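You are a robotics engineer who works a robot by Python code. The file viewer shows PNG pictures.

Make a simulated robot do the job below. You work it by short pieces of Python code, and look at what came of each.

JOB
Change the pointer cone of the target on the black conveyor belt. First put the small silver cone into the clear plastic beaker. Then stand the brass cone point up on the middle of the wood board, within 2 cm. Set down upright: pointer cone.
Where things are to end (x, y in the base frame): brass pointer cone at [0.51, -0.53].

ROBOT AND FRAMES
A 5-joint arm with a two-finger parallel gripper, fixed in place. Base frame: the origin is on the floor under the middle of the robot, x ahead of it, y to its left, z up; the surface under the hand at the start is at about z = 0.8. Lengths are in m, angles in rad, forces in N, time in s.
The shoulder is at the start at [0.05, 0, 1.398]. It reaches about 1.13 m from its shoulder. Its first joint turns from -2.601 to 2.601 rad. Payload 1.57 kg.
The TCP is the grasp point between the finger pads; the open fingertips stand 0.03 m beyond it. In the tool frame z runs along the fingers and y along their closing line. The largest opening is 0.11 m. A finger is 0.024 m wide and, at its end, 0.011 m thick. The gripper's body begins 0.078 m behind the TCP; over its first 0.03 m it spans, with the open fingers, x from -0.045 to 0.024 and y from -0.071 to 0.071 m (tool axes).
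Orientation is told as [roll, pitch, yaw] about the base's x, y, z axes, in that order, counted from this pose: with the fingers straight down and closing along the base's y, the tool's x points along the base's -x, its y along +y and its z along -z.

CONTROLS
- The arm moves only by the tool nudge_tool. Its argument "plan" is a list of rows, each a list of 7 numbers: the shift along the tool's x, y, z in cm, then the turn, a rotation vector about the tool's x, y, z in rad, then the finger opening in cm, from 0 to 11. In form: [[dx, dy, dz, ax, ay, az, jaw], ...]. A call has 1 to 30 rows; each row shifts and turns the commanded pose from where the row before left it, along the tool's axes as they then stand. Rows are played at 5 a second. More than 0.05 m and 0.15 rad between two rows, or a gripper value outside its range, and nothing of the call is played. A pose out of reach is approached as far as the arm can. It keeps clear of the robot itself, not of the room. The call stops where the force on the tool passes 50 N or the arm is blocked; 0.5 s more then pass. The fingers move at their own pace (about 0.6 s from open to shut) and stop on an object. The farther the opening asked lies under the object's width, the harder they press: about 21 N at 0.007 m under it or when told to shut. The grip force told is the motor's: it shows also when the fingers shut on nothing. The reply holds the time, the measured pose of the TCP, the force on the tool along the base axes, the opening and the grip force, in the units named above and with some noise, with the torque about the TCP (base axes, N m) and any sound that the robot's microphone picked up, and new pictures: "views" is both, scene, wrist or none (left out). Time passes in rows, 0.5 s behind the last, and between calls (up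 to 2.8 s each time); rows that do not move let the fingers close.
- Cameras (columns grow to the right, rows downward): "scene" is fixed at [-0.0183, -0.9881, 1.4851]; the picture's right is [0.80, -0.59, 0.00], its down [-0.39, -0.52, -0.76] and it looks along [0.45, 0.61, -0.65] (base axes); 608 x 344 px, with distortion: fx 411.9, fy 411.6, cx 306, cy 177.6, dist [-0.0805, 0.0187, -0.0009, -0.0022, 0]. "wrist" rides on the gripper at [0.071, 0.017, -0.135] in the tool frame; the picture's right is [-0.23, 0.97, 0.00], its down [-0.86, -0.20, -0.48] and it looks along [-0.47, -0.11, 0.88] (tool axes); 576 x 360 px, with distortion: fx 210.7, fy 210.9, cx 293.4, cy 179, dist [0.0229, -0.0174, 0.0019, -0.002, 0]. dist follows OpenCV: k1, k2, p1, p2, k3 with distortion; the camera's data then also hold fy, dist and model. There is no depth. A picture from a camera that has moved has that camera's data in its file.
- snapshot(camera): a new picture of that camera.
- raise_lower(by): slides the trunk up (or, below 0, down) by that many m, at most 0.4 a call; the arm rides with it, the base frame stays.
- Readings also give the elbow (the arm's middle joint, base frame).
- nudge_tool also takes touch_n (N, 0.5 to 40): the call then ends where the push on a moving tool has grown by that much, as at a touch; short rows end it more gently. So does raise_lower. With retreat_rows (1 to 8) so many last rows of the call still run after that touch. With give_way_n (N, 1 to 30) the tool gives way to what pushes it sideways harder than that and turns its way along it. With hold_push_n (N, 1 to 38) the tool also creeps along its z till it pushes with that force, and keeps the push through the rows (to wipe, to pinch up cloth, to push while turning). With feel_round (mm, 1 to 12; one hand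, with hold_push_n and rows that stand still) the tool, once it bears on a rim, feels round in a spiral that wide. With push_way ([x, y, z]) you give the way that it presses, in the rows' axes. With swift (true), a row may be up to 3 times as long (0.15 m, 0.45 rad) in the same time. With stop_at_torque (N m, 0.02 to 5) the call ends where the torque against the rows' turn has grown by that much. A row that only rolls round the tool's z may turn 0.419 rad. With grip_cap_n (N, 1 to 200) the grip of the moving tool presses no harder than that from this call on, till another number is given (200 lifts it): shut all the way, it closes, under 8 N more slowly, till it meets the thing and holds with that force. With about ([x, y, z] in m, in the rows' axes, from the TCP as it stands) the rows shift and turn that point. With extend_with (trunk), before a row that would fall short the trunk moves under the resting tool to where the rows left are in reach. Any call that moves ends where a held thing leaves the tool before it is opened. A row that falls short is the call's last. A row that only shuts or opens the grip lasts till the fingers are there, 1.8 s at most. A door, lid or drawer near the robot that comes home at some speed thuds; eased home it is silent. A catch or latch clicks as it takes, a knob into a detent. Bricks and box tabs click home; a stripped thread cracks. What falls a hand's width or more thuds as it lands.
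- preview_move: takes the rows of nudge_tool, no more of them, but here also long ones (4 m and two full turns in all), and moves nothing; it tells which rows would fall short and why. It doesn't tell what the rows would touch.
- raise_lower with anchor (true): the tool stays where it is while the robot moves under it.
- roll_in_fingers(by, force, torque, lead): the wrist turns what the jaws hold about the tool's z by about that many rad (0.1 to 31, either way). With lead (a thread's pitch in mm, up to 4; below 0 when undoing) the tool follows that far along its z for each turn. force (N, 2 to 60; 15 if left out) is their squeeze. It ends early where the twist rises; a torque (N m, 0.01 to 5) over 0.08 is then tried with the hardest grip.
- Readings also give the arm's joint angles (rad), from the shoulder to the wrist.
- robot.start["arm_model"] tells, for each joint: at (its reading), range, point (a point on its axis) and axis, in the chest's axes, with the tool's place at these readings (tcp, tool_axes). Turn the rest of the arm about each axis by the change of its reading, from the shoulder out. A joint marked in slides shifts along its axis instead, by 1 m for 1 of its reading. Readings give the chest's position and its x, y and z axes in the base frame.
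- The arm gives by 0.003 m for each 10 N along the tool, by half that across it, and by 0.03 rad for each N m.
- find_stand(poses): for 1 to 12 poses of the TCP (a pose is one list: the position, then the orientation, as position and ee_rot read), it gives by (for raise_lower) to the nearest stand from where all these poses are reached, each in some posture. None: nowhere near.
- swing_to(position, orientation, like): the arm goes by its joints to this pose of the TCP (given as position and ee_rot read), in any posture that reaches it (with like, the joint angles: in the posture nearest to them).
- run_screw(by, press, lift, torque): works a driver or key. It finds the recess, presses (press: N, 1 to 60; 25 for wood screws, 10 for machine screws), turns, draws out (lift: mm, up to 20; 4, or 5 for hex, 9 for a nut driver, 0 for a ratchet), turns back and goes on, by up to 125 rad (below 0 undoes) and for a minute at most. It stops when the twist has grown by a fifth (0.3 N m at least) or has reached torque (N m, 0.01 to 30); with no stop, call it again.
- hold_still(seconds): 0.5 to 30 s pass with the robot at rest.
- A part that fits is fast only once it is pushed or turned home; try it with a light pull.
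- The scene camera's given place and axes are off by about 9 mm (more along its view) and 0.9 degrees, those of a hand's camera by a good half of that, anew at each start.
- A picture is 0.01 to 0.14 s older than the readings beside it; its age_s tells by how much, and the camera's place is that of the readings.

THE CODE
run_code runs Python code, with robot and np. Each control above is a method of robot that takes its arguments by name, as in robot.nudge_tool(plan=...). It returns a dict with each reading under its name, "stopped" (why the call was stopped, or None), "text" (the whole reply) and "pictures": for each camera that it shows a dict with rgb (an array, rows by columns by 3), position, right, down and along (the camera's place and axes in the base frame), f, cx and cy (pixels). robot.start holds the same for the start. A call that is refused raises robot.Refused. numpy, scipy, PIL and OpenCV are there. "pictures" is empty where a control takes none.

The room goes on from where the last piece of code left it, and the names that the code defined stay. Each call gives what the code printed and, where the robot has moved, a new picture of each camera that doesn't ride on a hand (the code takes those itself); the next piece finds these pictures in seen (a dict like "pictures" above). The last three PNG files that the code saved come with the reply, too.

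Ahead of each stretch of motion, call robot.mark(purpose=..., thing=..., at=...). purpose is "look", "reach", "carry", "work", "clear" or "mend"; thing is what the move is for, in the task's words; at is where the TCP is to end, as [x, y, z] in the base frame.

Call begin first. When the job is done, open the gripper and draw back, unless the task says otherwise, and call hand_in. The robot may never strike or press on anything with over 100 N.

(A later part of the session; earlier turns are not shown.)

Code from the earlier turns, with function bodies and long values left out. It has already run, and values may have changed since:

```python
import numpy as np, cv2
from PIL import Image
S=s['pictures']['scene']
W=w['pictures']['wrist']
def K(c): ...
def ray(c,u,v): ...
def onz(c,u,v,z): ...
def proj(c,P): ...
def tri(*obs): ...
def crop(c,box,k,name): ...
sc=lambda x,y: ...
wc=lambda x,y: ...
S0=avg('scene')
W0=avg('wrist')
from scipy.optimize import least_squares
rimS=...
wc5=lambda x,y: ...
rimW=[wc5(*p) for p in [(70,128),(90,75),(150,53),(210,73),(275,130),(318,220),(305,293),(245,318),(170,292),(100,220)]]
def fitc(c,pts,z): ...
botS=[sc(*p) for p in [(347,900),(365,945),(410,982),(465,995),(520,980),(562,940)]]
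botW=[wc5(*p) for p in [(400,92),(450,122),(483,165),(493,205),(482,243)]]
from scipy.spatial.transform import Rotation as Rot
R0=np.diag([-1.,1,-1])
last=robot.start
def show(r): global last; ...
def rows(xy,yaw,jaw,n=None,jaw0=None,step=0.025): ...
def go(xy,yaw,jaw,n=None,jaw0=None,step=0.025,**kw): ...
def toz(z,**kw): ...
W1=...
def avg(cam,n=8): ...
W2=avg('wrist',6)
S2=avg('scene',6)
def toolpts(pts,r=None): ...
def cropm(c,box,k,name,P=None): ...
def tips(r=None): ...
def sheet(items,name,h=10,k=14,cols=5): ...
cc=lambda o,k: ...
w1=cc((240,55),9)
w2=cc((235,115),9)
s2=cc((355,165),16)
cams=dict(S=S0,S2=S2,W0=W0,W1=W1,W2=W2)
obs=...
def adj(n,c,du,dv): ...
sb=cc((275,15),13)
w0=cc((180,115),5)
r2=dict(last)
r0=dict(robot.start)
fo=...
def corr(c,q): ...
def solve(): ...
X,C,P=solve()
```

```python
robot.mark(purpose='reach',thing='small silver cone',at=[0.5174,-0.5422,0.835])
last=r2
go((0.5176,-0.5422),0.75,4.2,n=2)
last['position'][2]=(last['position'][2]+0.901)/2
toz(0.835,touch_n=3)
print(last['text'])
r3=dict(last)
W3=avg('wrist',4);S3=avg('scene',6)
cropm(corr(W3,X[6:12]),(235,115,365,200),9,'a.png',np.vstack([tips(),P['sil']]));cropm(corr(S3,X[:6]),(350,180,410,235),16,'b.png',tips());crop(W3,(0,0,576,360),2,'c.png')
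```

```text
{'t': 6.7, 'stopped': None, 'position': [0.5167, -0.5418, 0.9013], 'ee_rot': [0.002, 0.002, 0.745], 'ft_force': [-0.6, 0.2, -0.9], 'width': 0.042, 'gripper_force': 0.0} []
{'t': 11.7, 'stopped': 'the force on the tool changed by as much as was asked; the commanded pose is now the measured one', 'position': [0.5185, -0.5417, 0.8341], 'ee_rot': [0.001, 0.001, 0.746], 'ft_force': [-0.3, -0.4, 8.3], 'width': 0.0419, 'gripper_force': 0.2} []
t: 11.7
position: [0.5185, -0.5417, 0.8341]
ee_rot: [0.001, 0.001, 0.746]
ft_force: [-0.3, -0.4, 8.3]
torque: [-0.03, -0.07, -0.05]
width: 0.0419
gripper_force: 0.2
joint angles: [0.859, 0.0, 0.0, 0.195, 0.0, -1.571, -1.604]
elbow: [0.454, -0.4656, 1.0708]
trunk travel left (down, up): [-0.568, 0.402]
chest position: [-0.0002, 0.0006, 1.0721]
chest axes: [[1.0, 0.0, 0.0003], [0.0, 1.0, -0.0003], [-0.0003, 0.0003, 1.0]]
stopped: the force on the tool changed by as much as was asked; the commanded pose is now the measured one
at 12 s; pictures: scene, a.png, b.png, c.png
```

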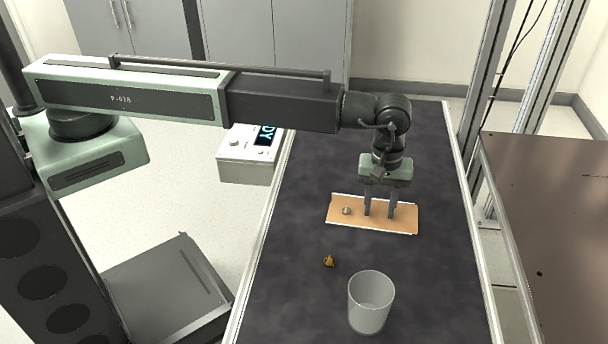

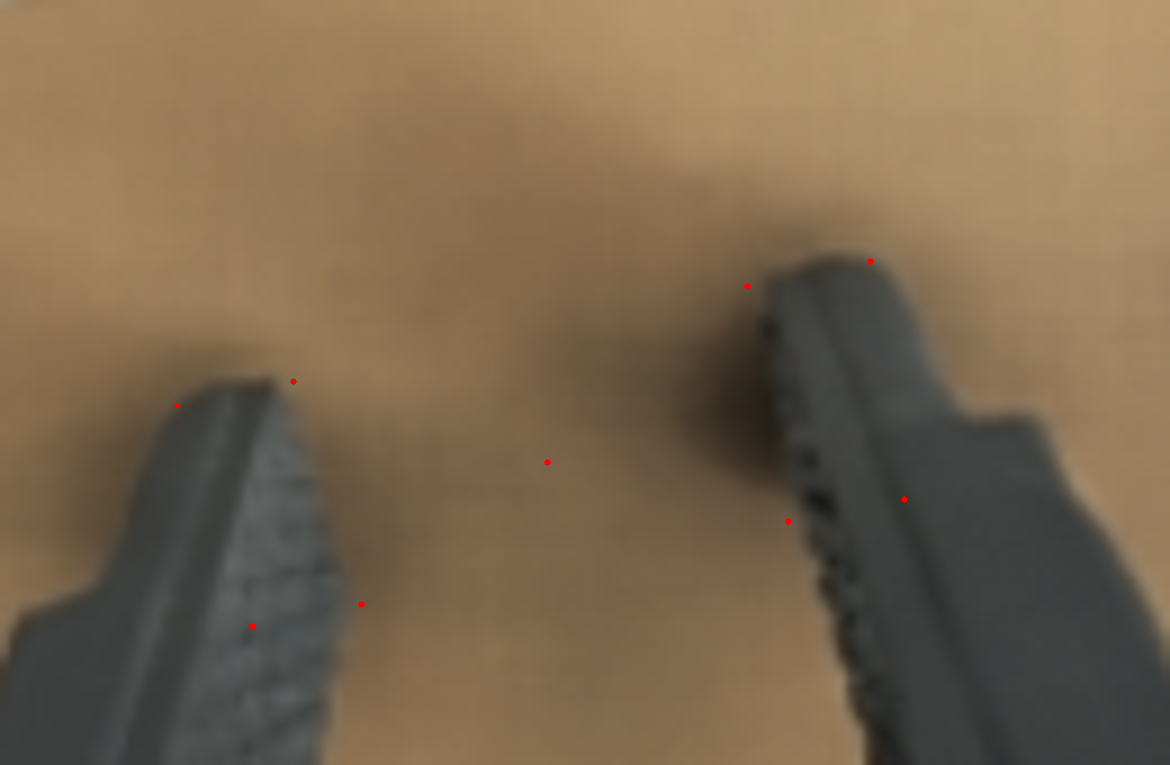

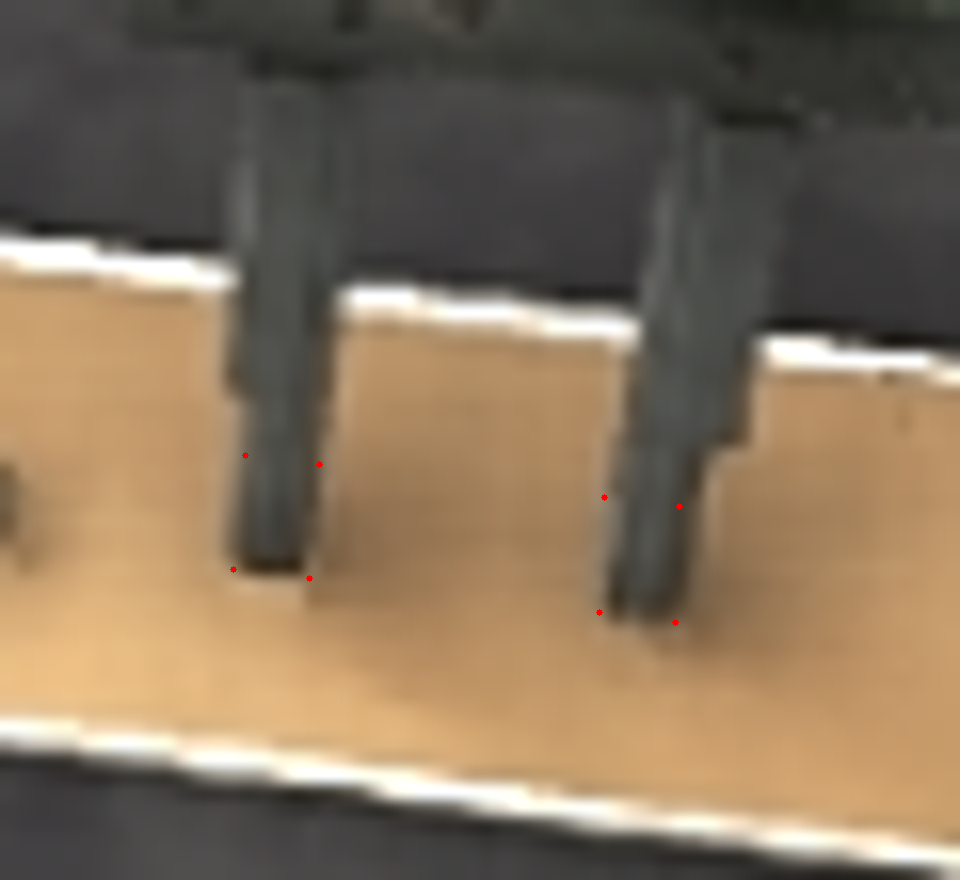

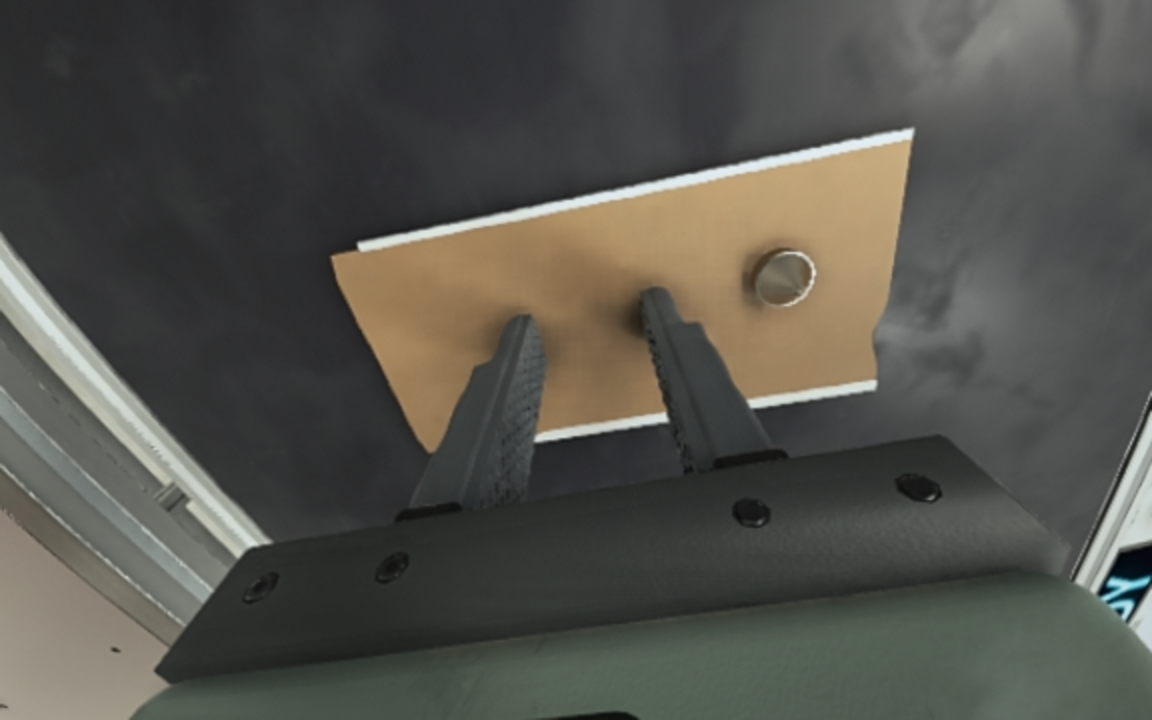

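```python
cams['W3']=W3;cams['S3']=S3
obs['c1']['W3']=wc(915,127);obs['c2']['W3']=wc(877,389);obs['e3']['W3']=wc(356,242)
obs['sil2']={'W3':wc(784,277),'S3':(346,210)}
sheet([(cams[c],*p,n+c) for n,o in obs.items() for c,p in o.items() if c[-1]=='3']+[(S0,*obs['brass']['S'],'b0'),(S3,*obs['brass']['S'],'b3'),(S3,*obs['c1']['S'],'c1'),(S3,*obs['e3']['S'],'e3')],'a.png')
crop(W3,(365,112,420,165),18,'b.png');crop(S3,(326,193,366,228),24,'c.png')
print(W3['position'],W3['sd'])
```

```text
[ 0.4543 -0.5792  0.9706] [0. 0. 0.]
at 12 s; pictures: a.png, b.png, c.png
```

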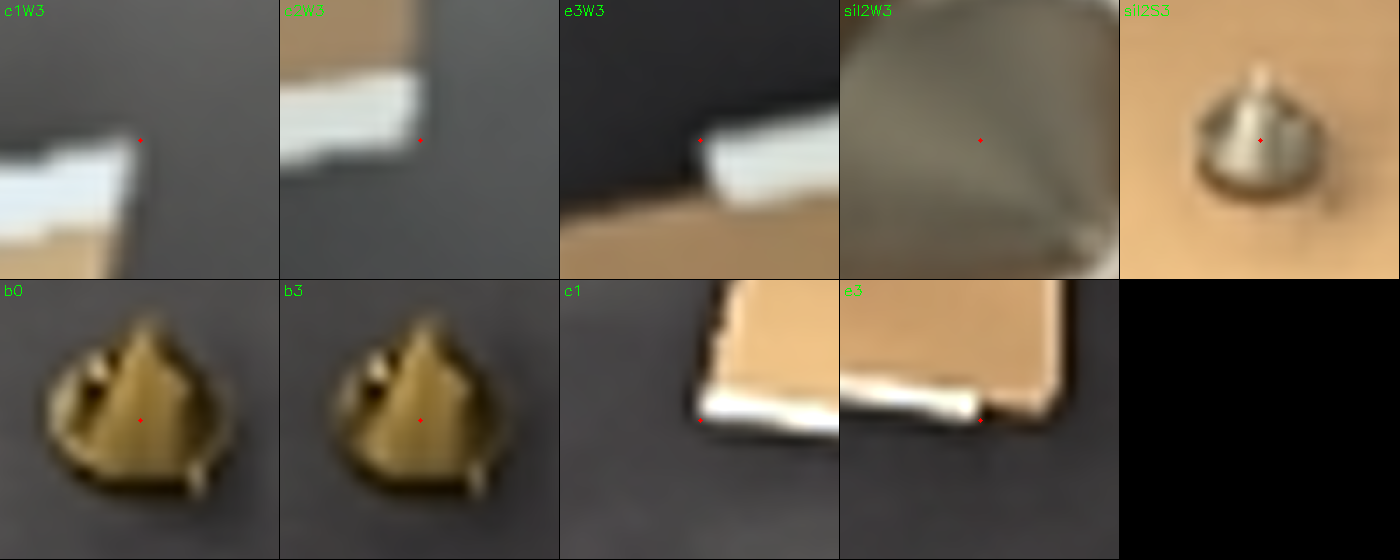

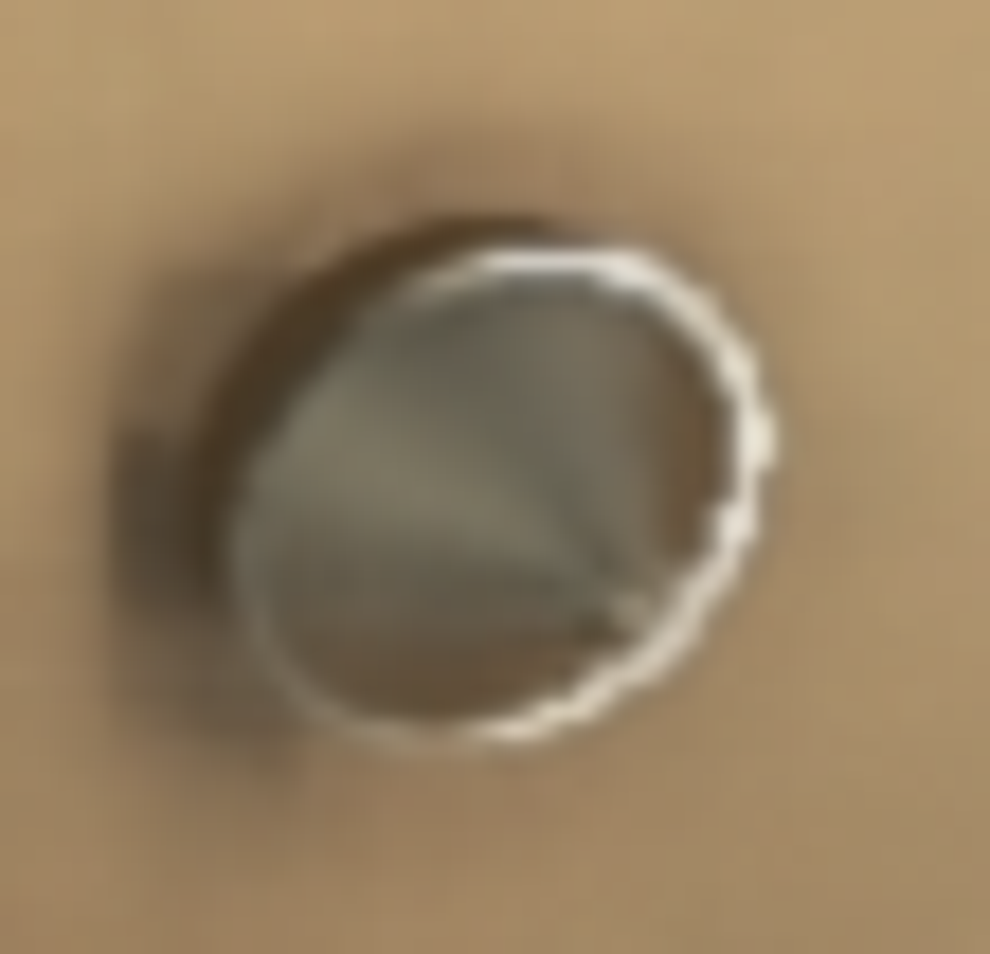

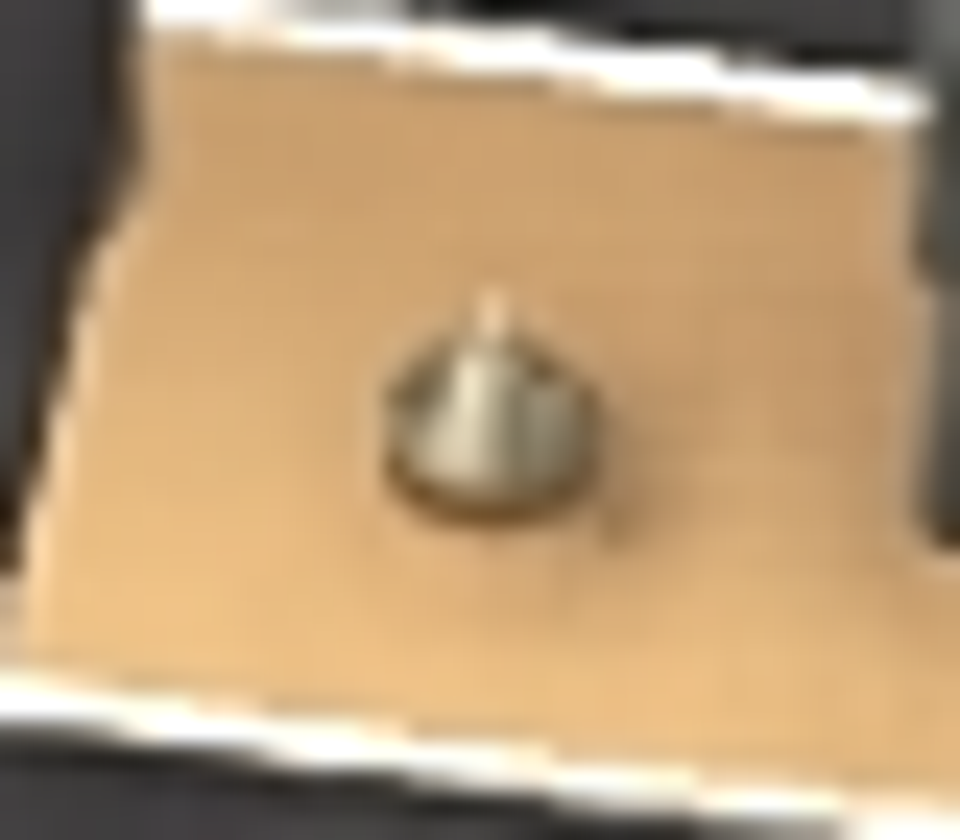

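```python
adj('c1','W3',-.3,-.2);adj('c2','W3',-.5,.5)
w3=cc((365,112),18);s3=cc((326,193),24)
pts=[w3(*p) for p in [(235,560),(262,440),(380,305),(490,252),(620,248),(720,310),(775,430),(750,550),(670,660),(530,742),(400,750),(290,695)]]
q,_=fitc(corr(W3,X[6:12]),pts,.809);print(q,_)
obs['sil2']={'W3':tuple(proj(corr(W3,X[6:12]),[q[0],q[1],.809])[0]),'S3':s3(490,420)}
obs['sil2tip']={'W3':w3(648,622),'S3':s3(495,295)}
fo+= [('S3',r3,1,1,cc((350,180),16)(303,575),.6),('S3',r3,1,-1,cc((350,180),16)(607,617),.6)]
X,C,P=solve()
```

```text
[ 0.461  -0.4895  0.0111] 6.432160203873981e-05
cost 17.83125358978107 63 [-0.0046 -0.0016  0.0001  0.0063  0.0033  0.0109 -0.0011 -0.0037  0.006
 -0.0061  0.004  -0.0097  0.0013 -0.0004]
c1 [ 0.4008 -0.4876  0.8043] [0.0008 0.0008 0.0013]
c2 [ 0.4789 -0.4182  0.8047] [0.0008 0.0009 0.0013]
e3 [ 0.5308 -0.6352  0.8046] [0.0008 0.0007 0.0014]
e4 [ 0.6135 -0.5702  0.8048] [0.001  0.0009 0.0014]
sil [ 0.5171 -0.5423  0.8097] [0.0008 0.0007 0.0018]
rimc [ 0.3099 -0.7229  0.895 ] [0.0012 0.0014 0.0018]
brass [ 0.3386 -0.5802  0.8038] [0.001  0.0011 0.0018]
sil2 [ 0.4612 -0.4918  0.8112] [0.0008 0.0013 0.0022]
sil2tip [ 0.461  -0.4931  0.8271] [0.0008 0.0014 0.0021]
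at 12 s; pictures: none, as the robot has not moved
```

```python
def fuse(r):
    q=r['joint angles'];rad=0.5520+q[3]-0.03194
    pj=np.array([0.05+rad*np.cos(q[0]),-rad*np.sin(q[0]),0.2668-r['trunk travel left (down, up)'][0]])
    r=dict(r);r['raw']=r['position'];r['position']=[round(float(v),4) for v in 0.6*pj+0.4*np.array(r['position'])];return r
def show(r):
    global last; last=fuse(r)
    print({k:last[k] for k in ('t','stopped','position','raw','ee_rot','ft_force','width','gripper_force') if k in last}, [l for l in r['text'].split('\n') if 'sound' in l or 'heard' in l])
show(r3)
robot.mark(purpose='mend',thing='small silver cone',at=[0.4613,-0.4912,0.837])
toz(0.872)
go((0.4613,-0.4912),0.75,4.2,n=4)
W4=avg('wrist',3);c=corr(W4,X[6:12])
cropm(c,(235,115,365,200),9,'a.png',np.vstack([tips(),P['sil2'],[*last['position'][:2],.81]]))
```

```text
{'t': 11.7, 'stopped': 'the force on the tool changed by as much as was asked; the commanded pose is now the measured one', 'position': [0.5176, -0.5415, 0.8345], 'raw': [0.5185, -0.5417, 0.8341], 'ee_rot': [0.001, 0.001, 0.746], 'ft_force': [-0.3, -0.4, 8.3], 'width': 0.0419, 'gripper_force': 0.2} []
{'t': 12.6, 'stopped': None, 'position': [0.5185, -0.5421, 0.8722], 'raw': [0.5187, -0.5407, 0.8727], 'ee_rot': [0.002, 0.003, 0.746], 'ft_force': [0.7, 0.6, 0.1], 'width': 0.0415, 'gripper_force': 0.0} []
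{'t': 13.8, 'stopped': None, 'position': [0.4607, -0.4896, 0.872], 'raw': [0.4608, -0.4894, 0.8723], 'ee_rot': [0.002, 0.003, 0.746], 'ft_force': [0.3, 0.6, -1.0], 'width': 0.0415, 'gripper_force': 0.0} []
at 14 s; pictures: scene, a.png
```

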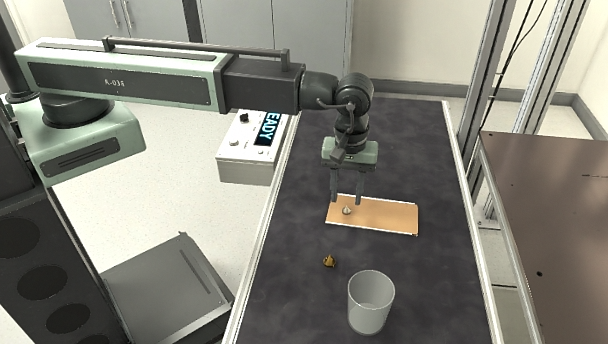

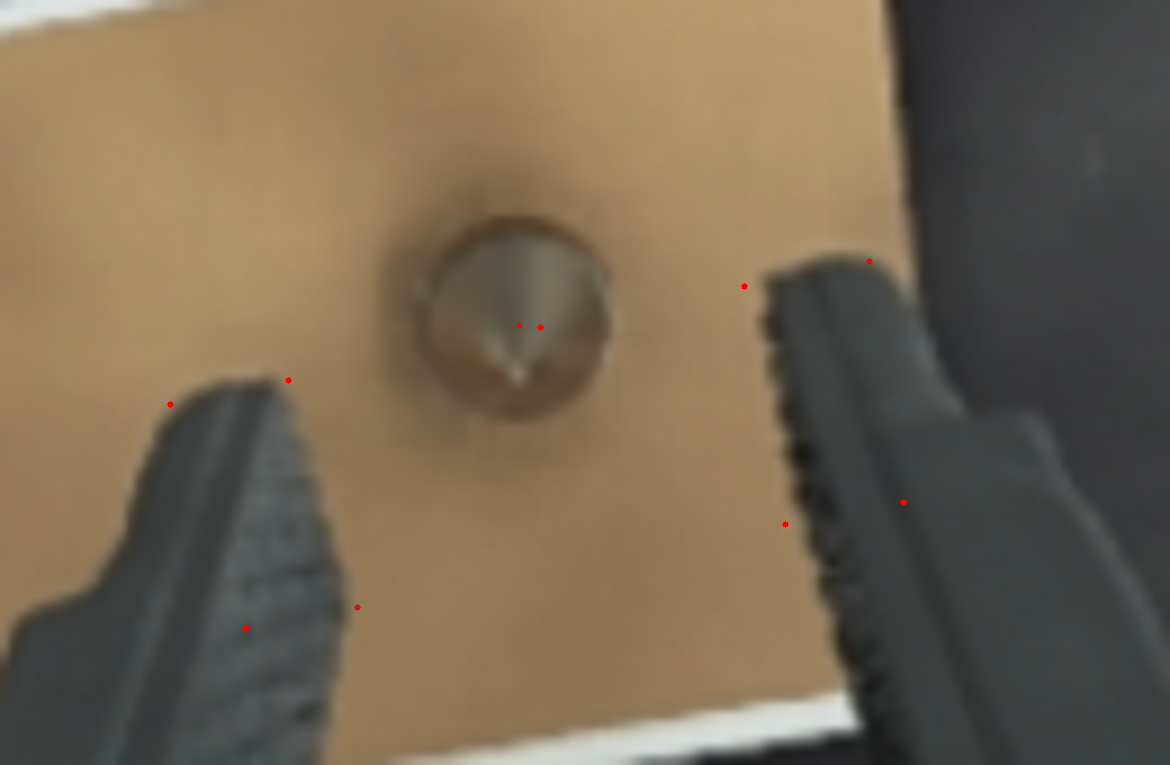

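```python
robot.mark(purpose='reach',thing='small silver cone',at=[0.461,-0.490,0.836])
toz(0.8364,touch_n=3)
r5=dict(last)
W5=avg('wrist',3);S5=avg('scene',5)
cropm(corr(W5,X[6:12]),(235,115,365,200),9,'a.png',np.vstack([tips(),P['sil2'],[*last['position'][:2],.81]]));cropm(corr(S5,X[:6]),(318,180,378,230),16,'b.png',tips())
```

```text
{'t': 16.4, 'stopped': None, 'position': [0.4608, -0.4905, 0.8366], 'raw': [0.4602, -0.4906, 0.8362], 'ee_rot': [0.002, 0.003, 0.746], 'ft_force': [0.3, 0.7, 0.2], 'width': 0.0415, 'gripper_force': 0.1} []
at 16 s; pictures: scene, a.png, b.png
```

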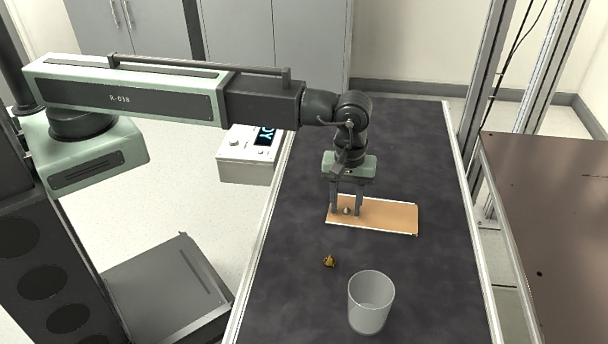

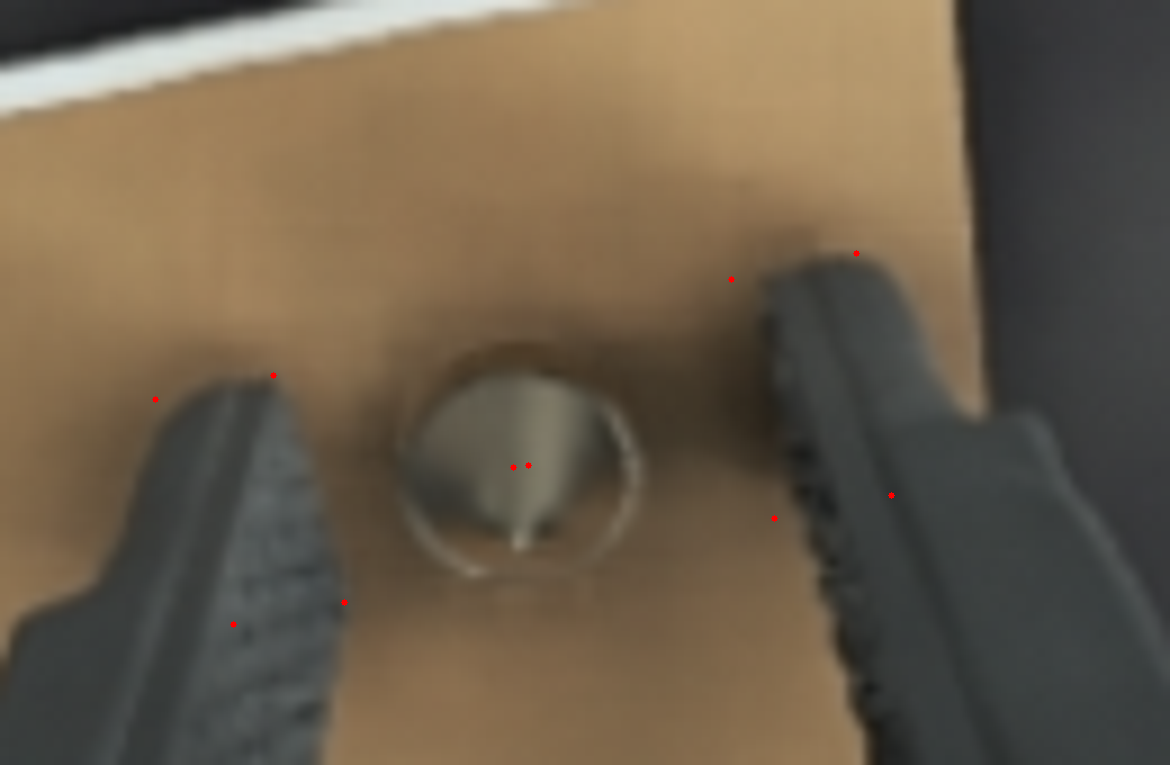

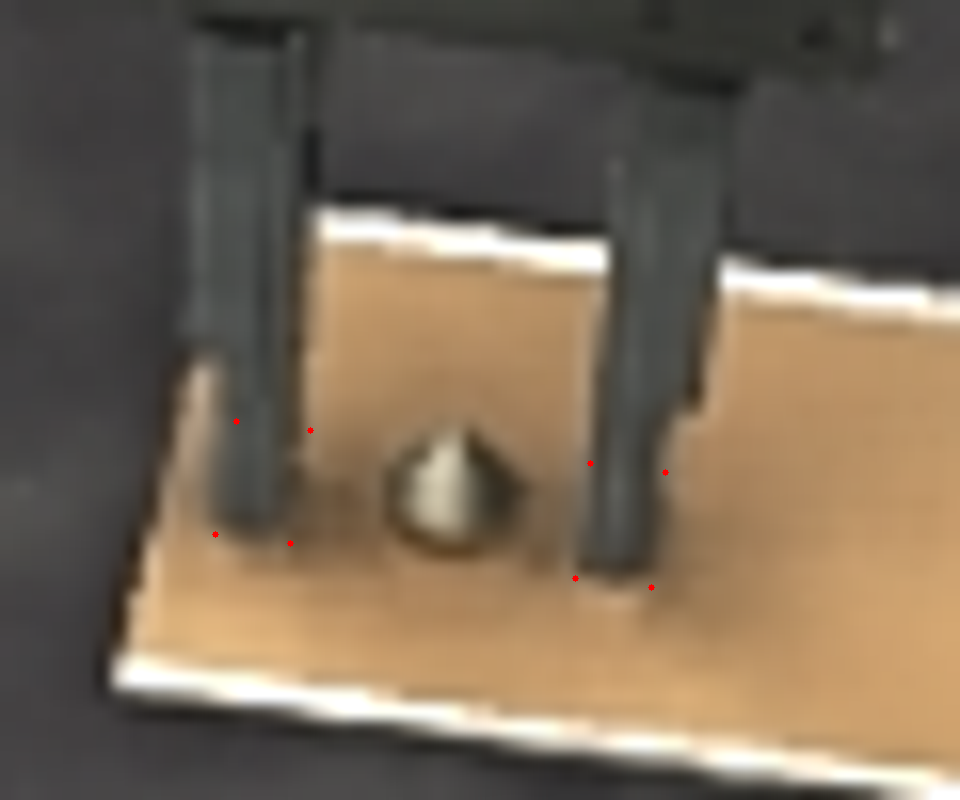

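```python
r=robot.nudge_tool(plan=[[0,-0.1,0,0,0,0,3.0],[0,0,0,0,0,0,1.2],[0,0,0,0,0,0,1.2]],grip_cap_n=10);show(r)
W6=avg('wrist',3);S6=avg('scene',5)
cropm(corr(W6,X[6:12]),(235,115,365,200),9,'a.png');cropm(corr(S6,X[:6]),(318,180,378,230),16,'b.png')
```

```text
{'t': 18.7, 'stopped': None, 'position': [0.461, -0.4907, 0.837], 'raw': [0.4607, -0.4911, 0.8372], 'ee_rot': [0.005, 0.001, 0.747], 'ft_force': [0.1, 0.9, -0.3], 'width': 0.02, 'gripper_force': 10.2} []
at 19 s; pictures: scene, a.png, b.png
```

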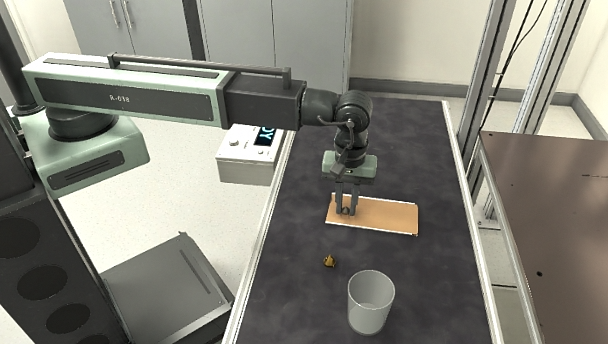

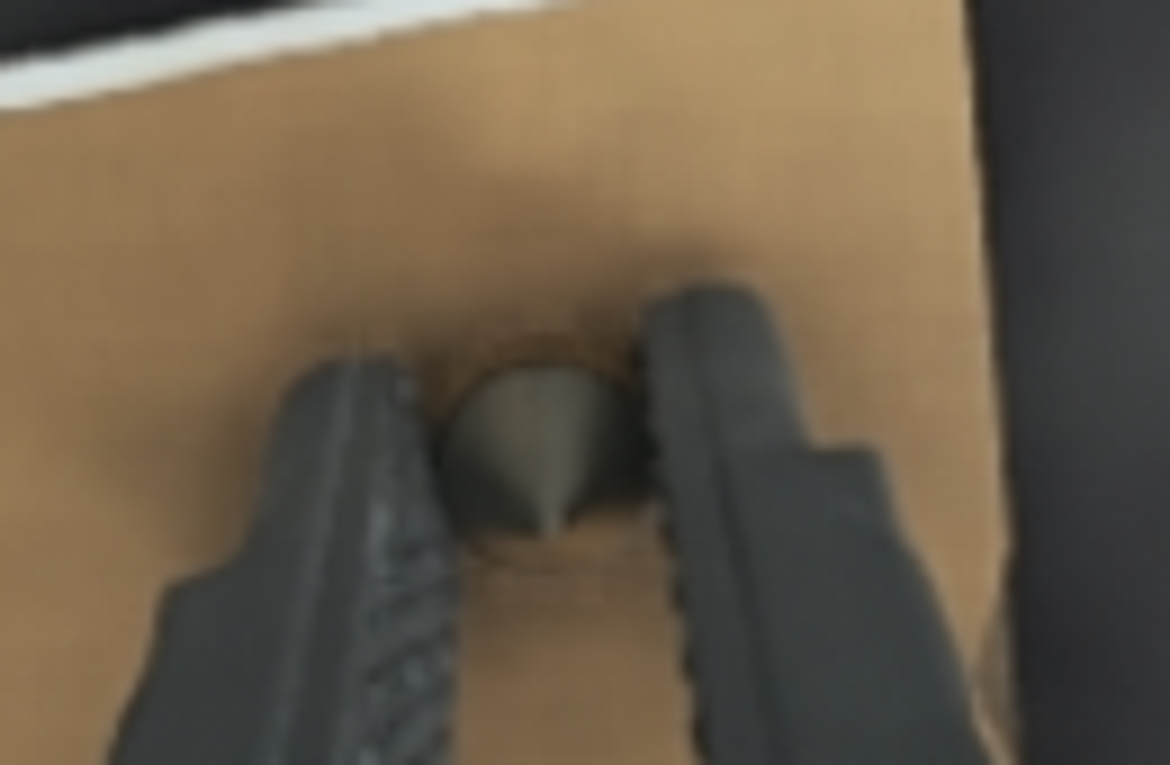

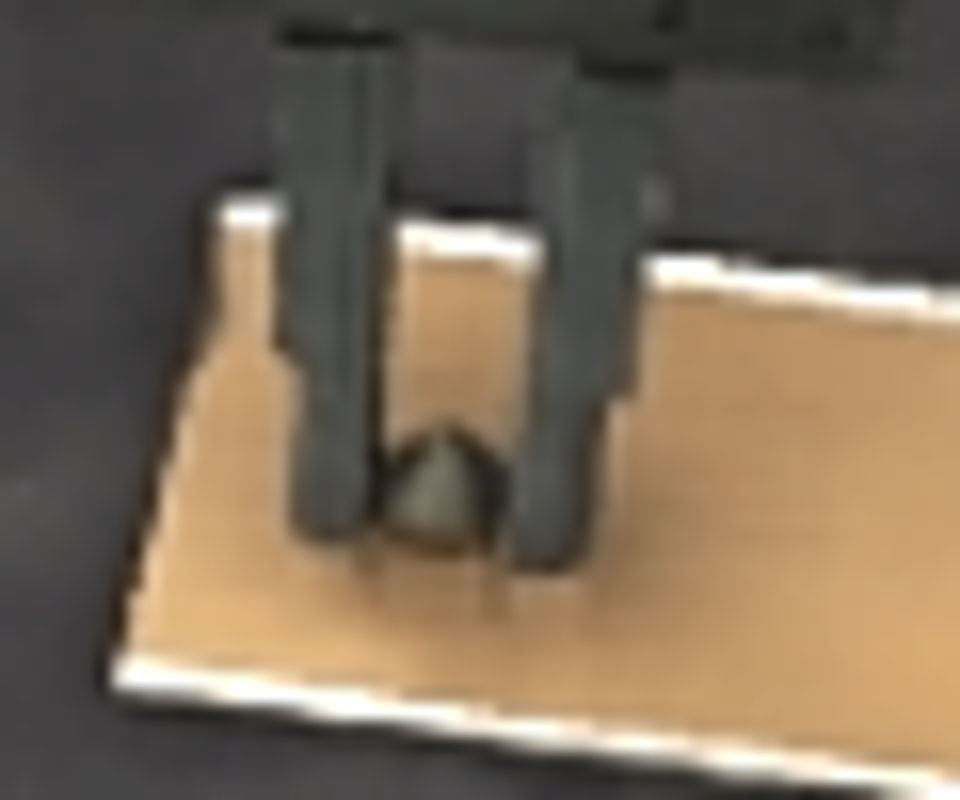

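```python
robot.mark(purpose='carry',thing='small silver cone',at=[0.310,-0.723,0.84])
toz(0.96)
W7=avg('wrist',3);S7=avg('scene',5)
cropm(W7,(235,115,365,200),9,'a.png');crop(W7,(0,0,576,360),2,'b.png')
th=np.linspace(0,2*np.pi,24,endpoint=False)
circ=lambda c,r,z:np.c_[c[0]+r*np.cos(th),c[1]+r*np.sin(th),np.full(len(th),z)]
q,_=fitc(C['S'],rimS,.895);print(q,fitc(C['W0'],rimW,.895),fitc(C['S'],botS,.8),fitc(C['W0'],botW,.8))
cropm(corr(S7,X[:6]),(310,240,410,344),9,'c.png',circ(q,q[2],.895))
print(robot.preview_move(plan=rows((0.310,-0.723),0.75,1.2))['text'])
```

```text
{'t': 20.6, 'stopped': None, 'position': [0.4613, -0.491, 0.9597], 'raw': [0.4613, -0.4917, 0.9595], 'ee_rot': [0.005, 0.001, 0.747], 'ft_force': [0.3, -0.2, -0.8], 'width': 0.02, 'gripper_force': 10.0} []
[ 0.31   -0.7229  0.0392] (array([ 0.3097, -0.7226,  0.0394]), np.float64(0.0005354578933071353)) (array([ 0.3099, -0.7228,  0.0345]), np.float64(0.0002919554261355504)) (array([ 0.3096, -0.7201,  0.0313]), np.float64(0.00022595236904642113))
every row is in reach
at 21 s; pictures: scene, a.png, b.png, c.png
```

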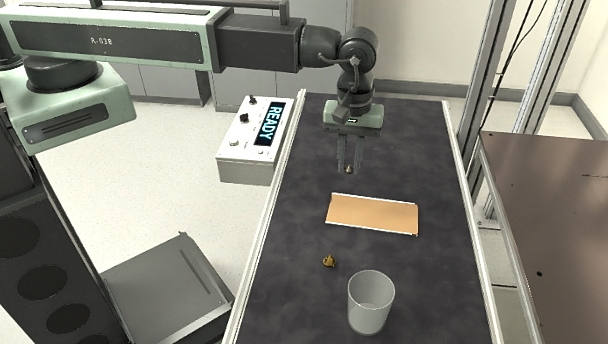

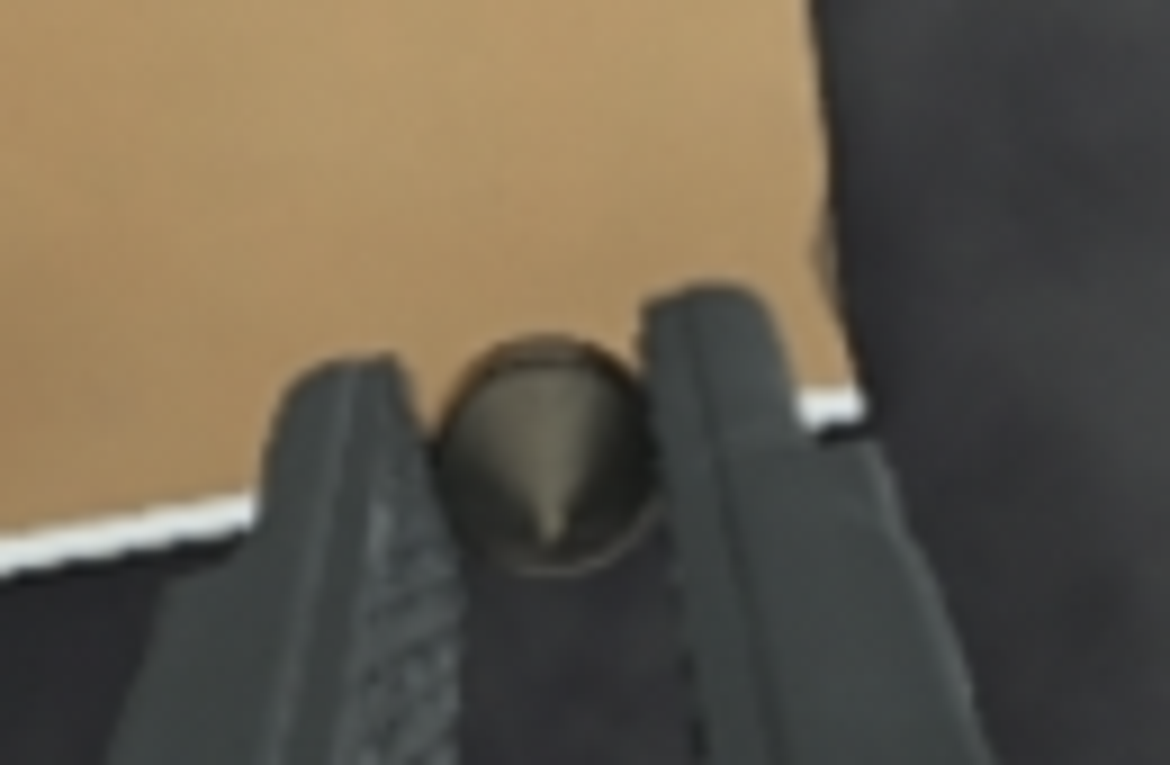

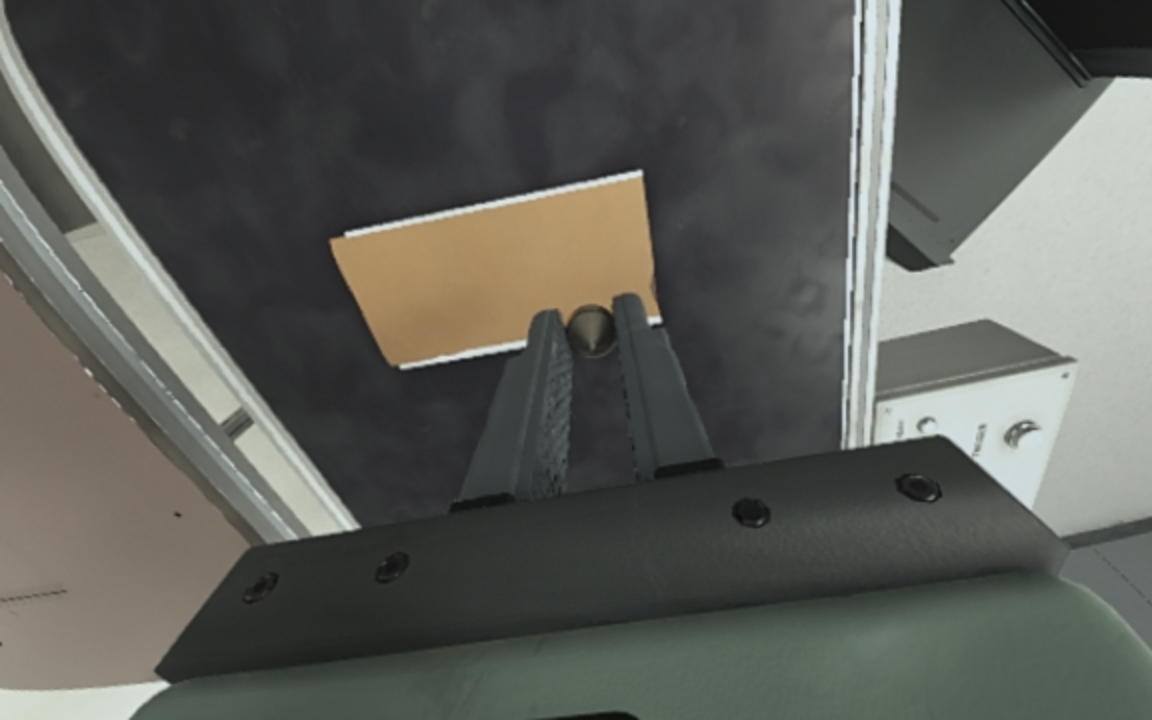

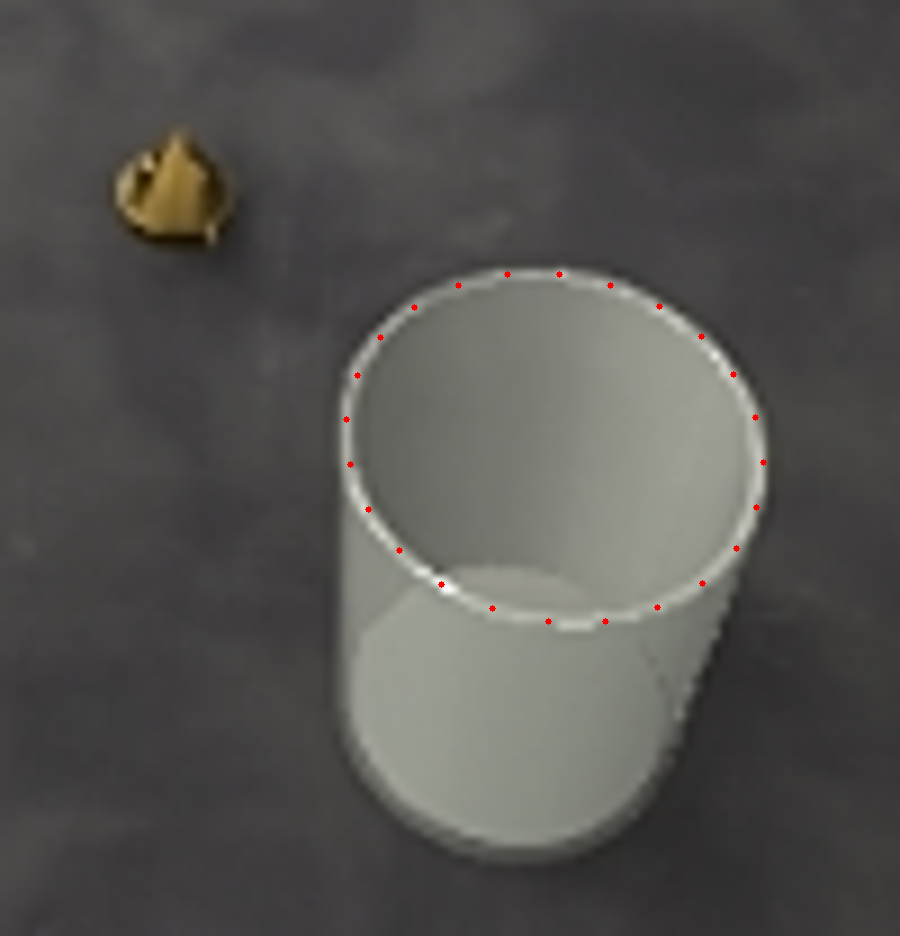

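```python
go((0.3099,-0.7228),0.75,1.2)
r8=dict(last)
W8=avg('wrist',3);S8=avg('scene',5)
cropm(corr(W8,X[6:12]),(210,80,420,240),6,'a.png',np.vstack([circ(q,q[2],.895),circ(q,.033,.803),P['brass']]));crop(W8,(0,0,576,360),2,'b.png')
cropm(corr(S8,X[:6]),(310,170,450,344),6,'c.png',np.vstack([circ(q,q[2],.895),tips()]))
```

```text
{'t': 23.5, 'stopped': None, 'position': [0.3083, -0.7228, 0.96], 'raw': [0.3075, -0.7224, 0.9603], 'ee_rot': [0.005, 0.001, 0.746], 'ft_force': [-0.7, 0.7, -1.0], 'width': 0.02, 'gripper_force': 10.2} []
at 23 s; pictures: scene, a.png, b.png, c.png
```

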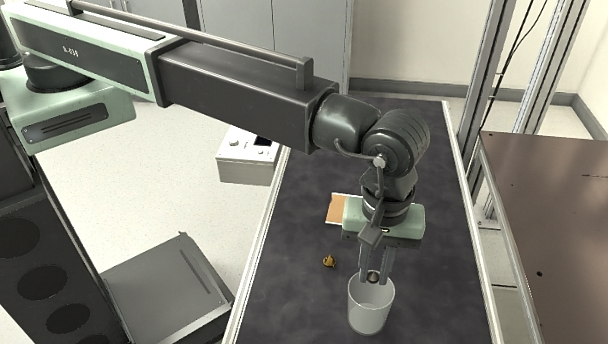

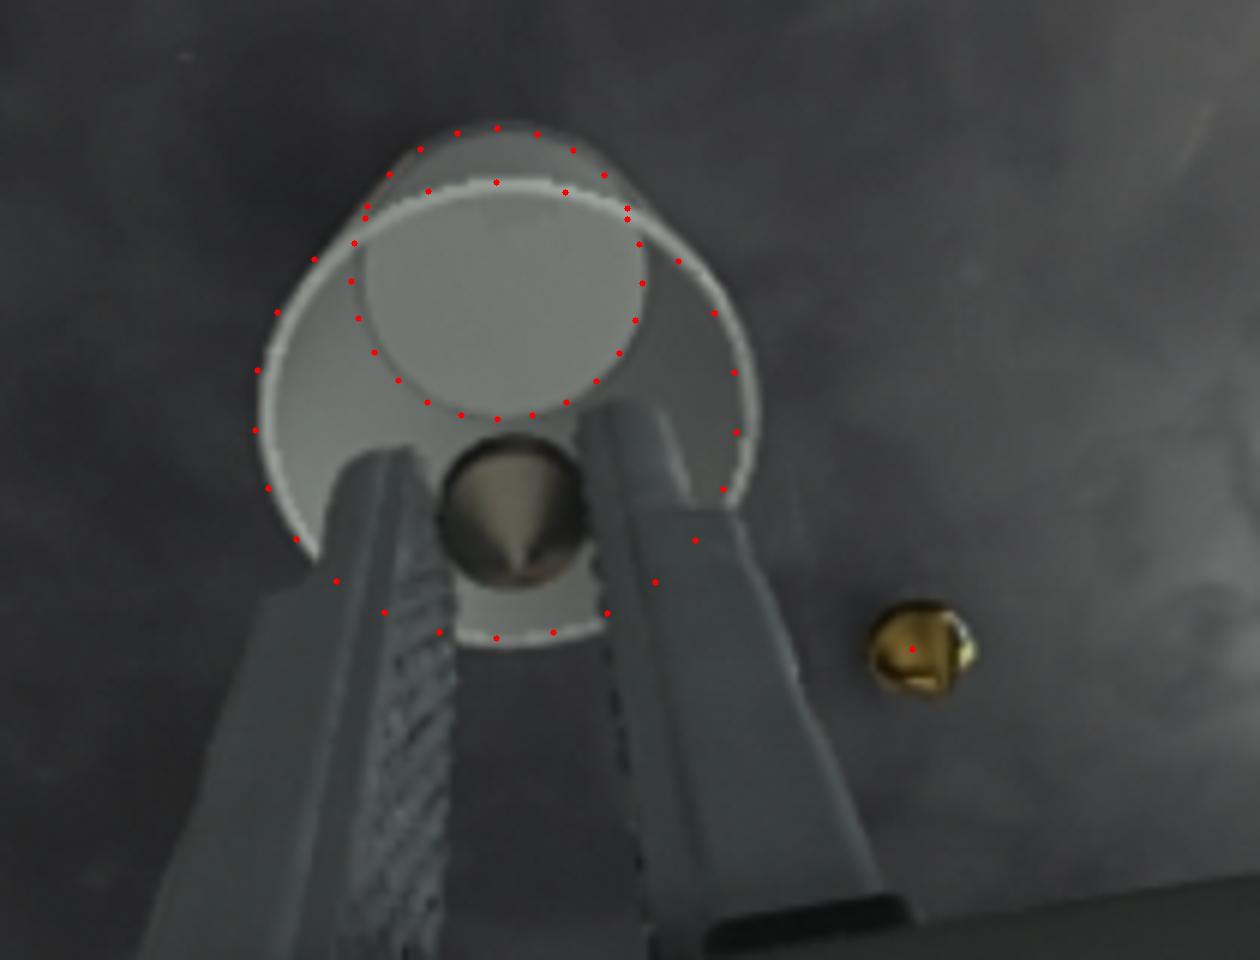

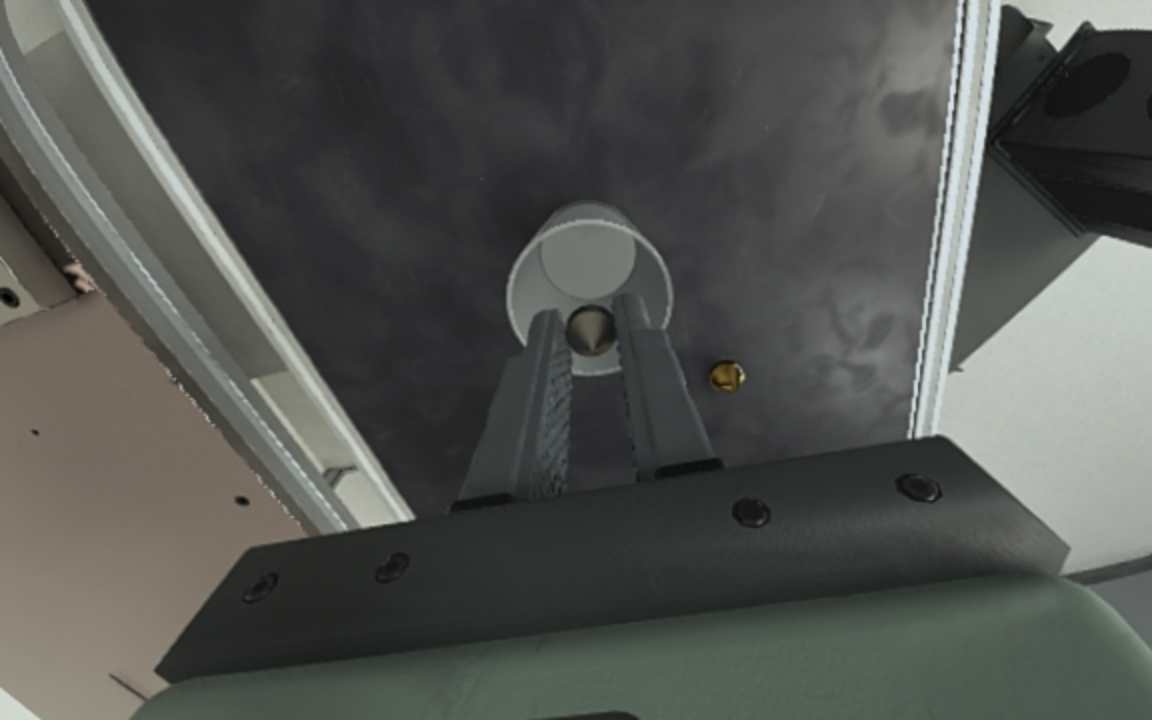

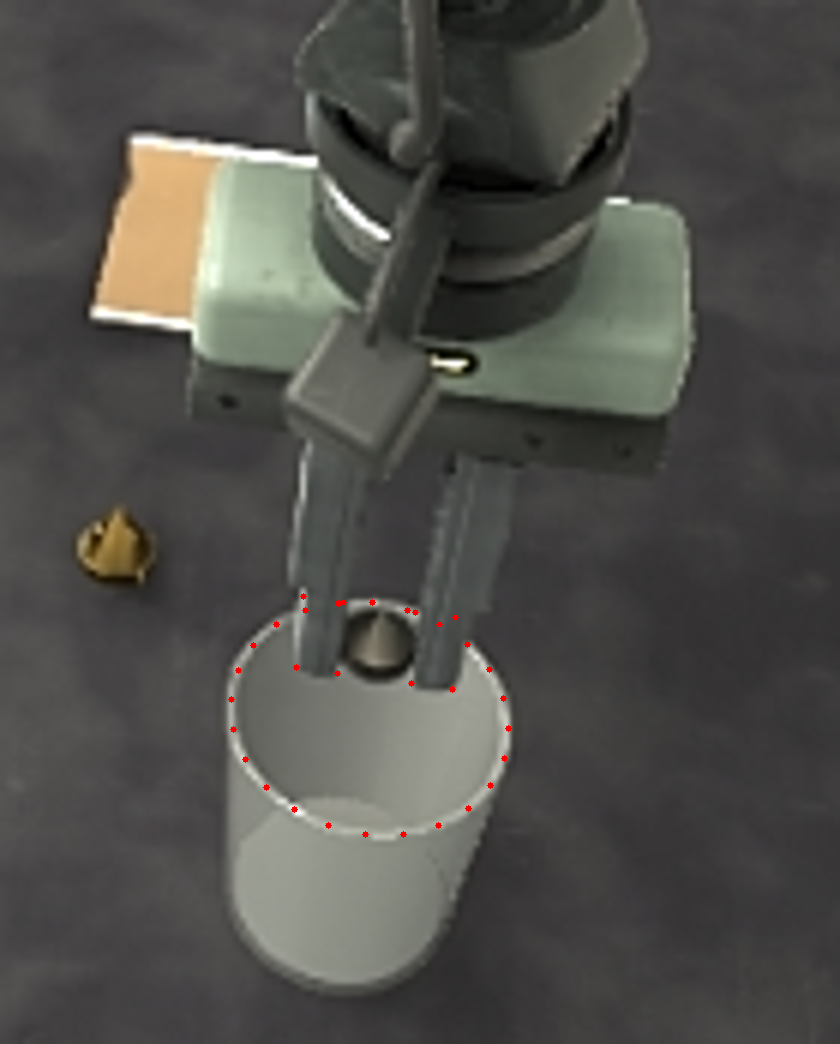

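```python
w8=cc((210,80),6);c8=corr(W8,X[6:12])
rim8=[w8(*p) for p in [(510,184),(400,208),(320,268),(277,345),(266,410),(280,490),(312,552),(470,637),(520,641),(590,628),(735,497),(754,410),(738,330),(690,258),(610,204)]]
flo8=[w8(*p) for p in [(364,270),(378,335),(430,393),(505,416),(580,394),(630,340),(647,270)]]
print(r8['raw'],r8['position'])
for z in(.893,.896,.899):print(z,fitc(c8,rim8,z),fitc(C['S'],rimS,z)[0])
floS=[cc((310,240),9)(*p) for p in [(350,690),(365,765),(430,828),(510,847),(590,828),(650,772),(672,720),(490,566),(560,580),(385,610)]]
for z in(.8,.803,.806):print(z,fitc(c8,flo8,z),fitc(C['S'],floS,z))
print(tri((c8,*w8(922,648)),(C['S'],*obs['brass']['S']),(C['W0'],*obs['brass']['W0'])))
```

```text
[0.3075, -0.7224, 0.9603] [0.3083, -0.7228, 0.96]
0.893 (array([ 0.31  , -0.7204,  0.0399]), np.float64(0.0002024008907899538)) [ 0.3112 -0.7221  0.0393]
0.896 (array([ 0.309 , -0.721 ,  0.0393]), np.float64(0.00019929408203131876)) [ 0.3095 -0.7234  0.0391]
0.899 (array([ 0.308 , -0.7217,  0.0387]), np.float64(0.0001961872732726677)) [ 0.3078 -0.7247  0.0389]
0.8 (array([ 0.3097, -0.7208,  0.0323]), np.float64(8.979081511928512e-05)) (array([ 0.3109, -0.7219,  0.0327]), np.float64(0.0006747097992570922))
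0.803 (array([ 0.309 , -0.7212,  0.032 ]), np.float64(8.885692921561109e-05)) (array([ 0.3095, -0.7231,  0.0325]), np.float64(0.0006717601267842221))
0.806 (array([ 0.3084, -0.7216,  0.0316]), np.float64(8.792304331194082e-05)) (array([ 0.308 , -0.7242,  0.0324]), np.float64(0.0006688104543113589))
(array([ 0.3379, -0.5797,  0.8046]), [0.0015, 0.0008, 0.001])
at 23 s; pictures: none, as the robot has not moved
```

```python
toz(0.837,touch_n=3)
W9=avg('wrist',3);S9=avg('scene',5)
crop(W9,(200,100,410,260),6,'a.png');crop(S9,(310,220,450,344),7,'c.png')
```

```text
{'t': 31.6, 'stopped': None, 'position': [0.3084, -0.7224, 0.837], 'raw': [0.3076, -0.7214, 0.8372], 'ee_rot': [0.005, 0.001, 0.747], 'ft_force': [-0.5, 0.6, 0.2], 'width': 0.02, 'gripper_force': 10.4} []
at 32 s; pictures: scene, a.png, c.png
```

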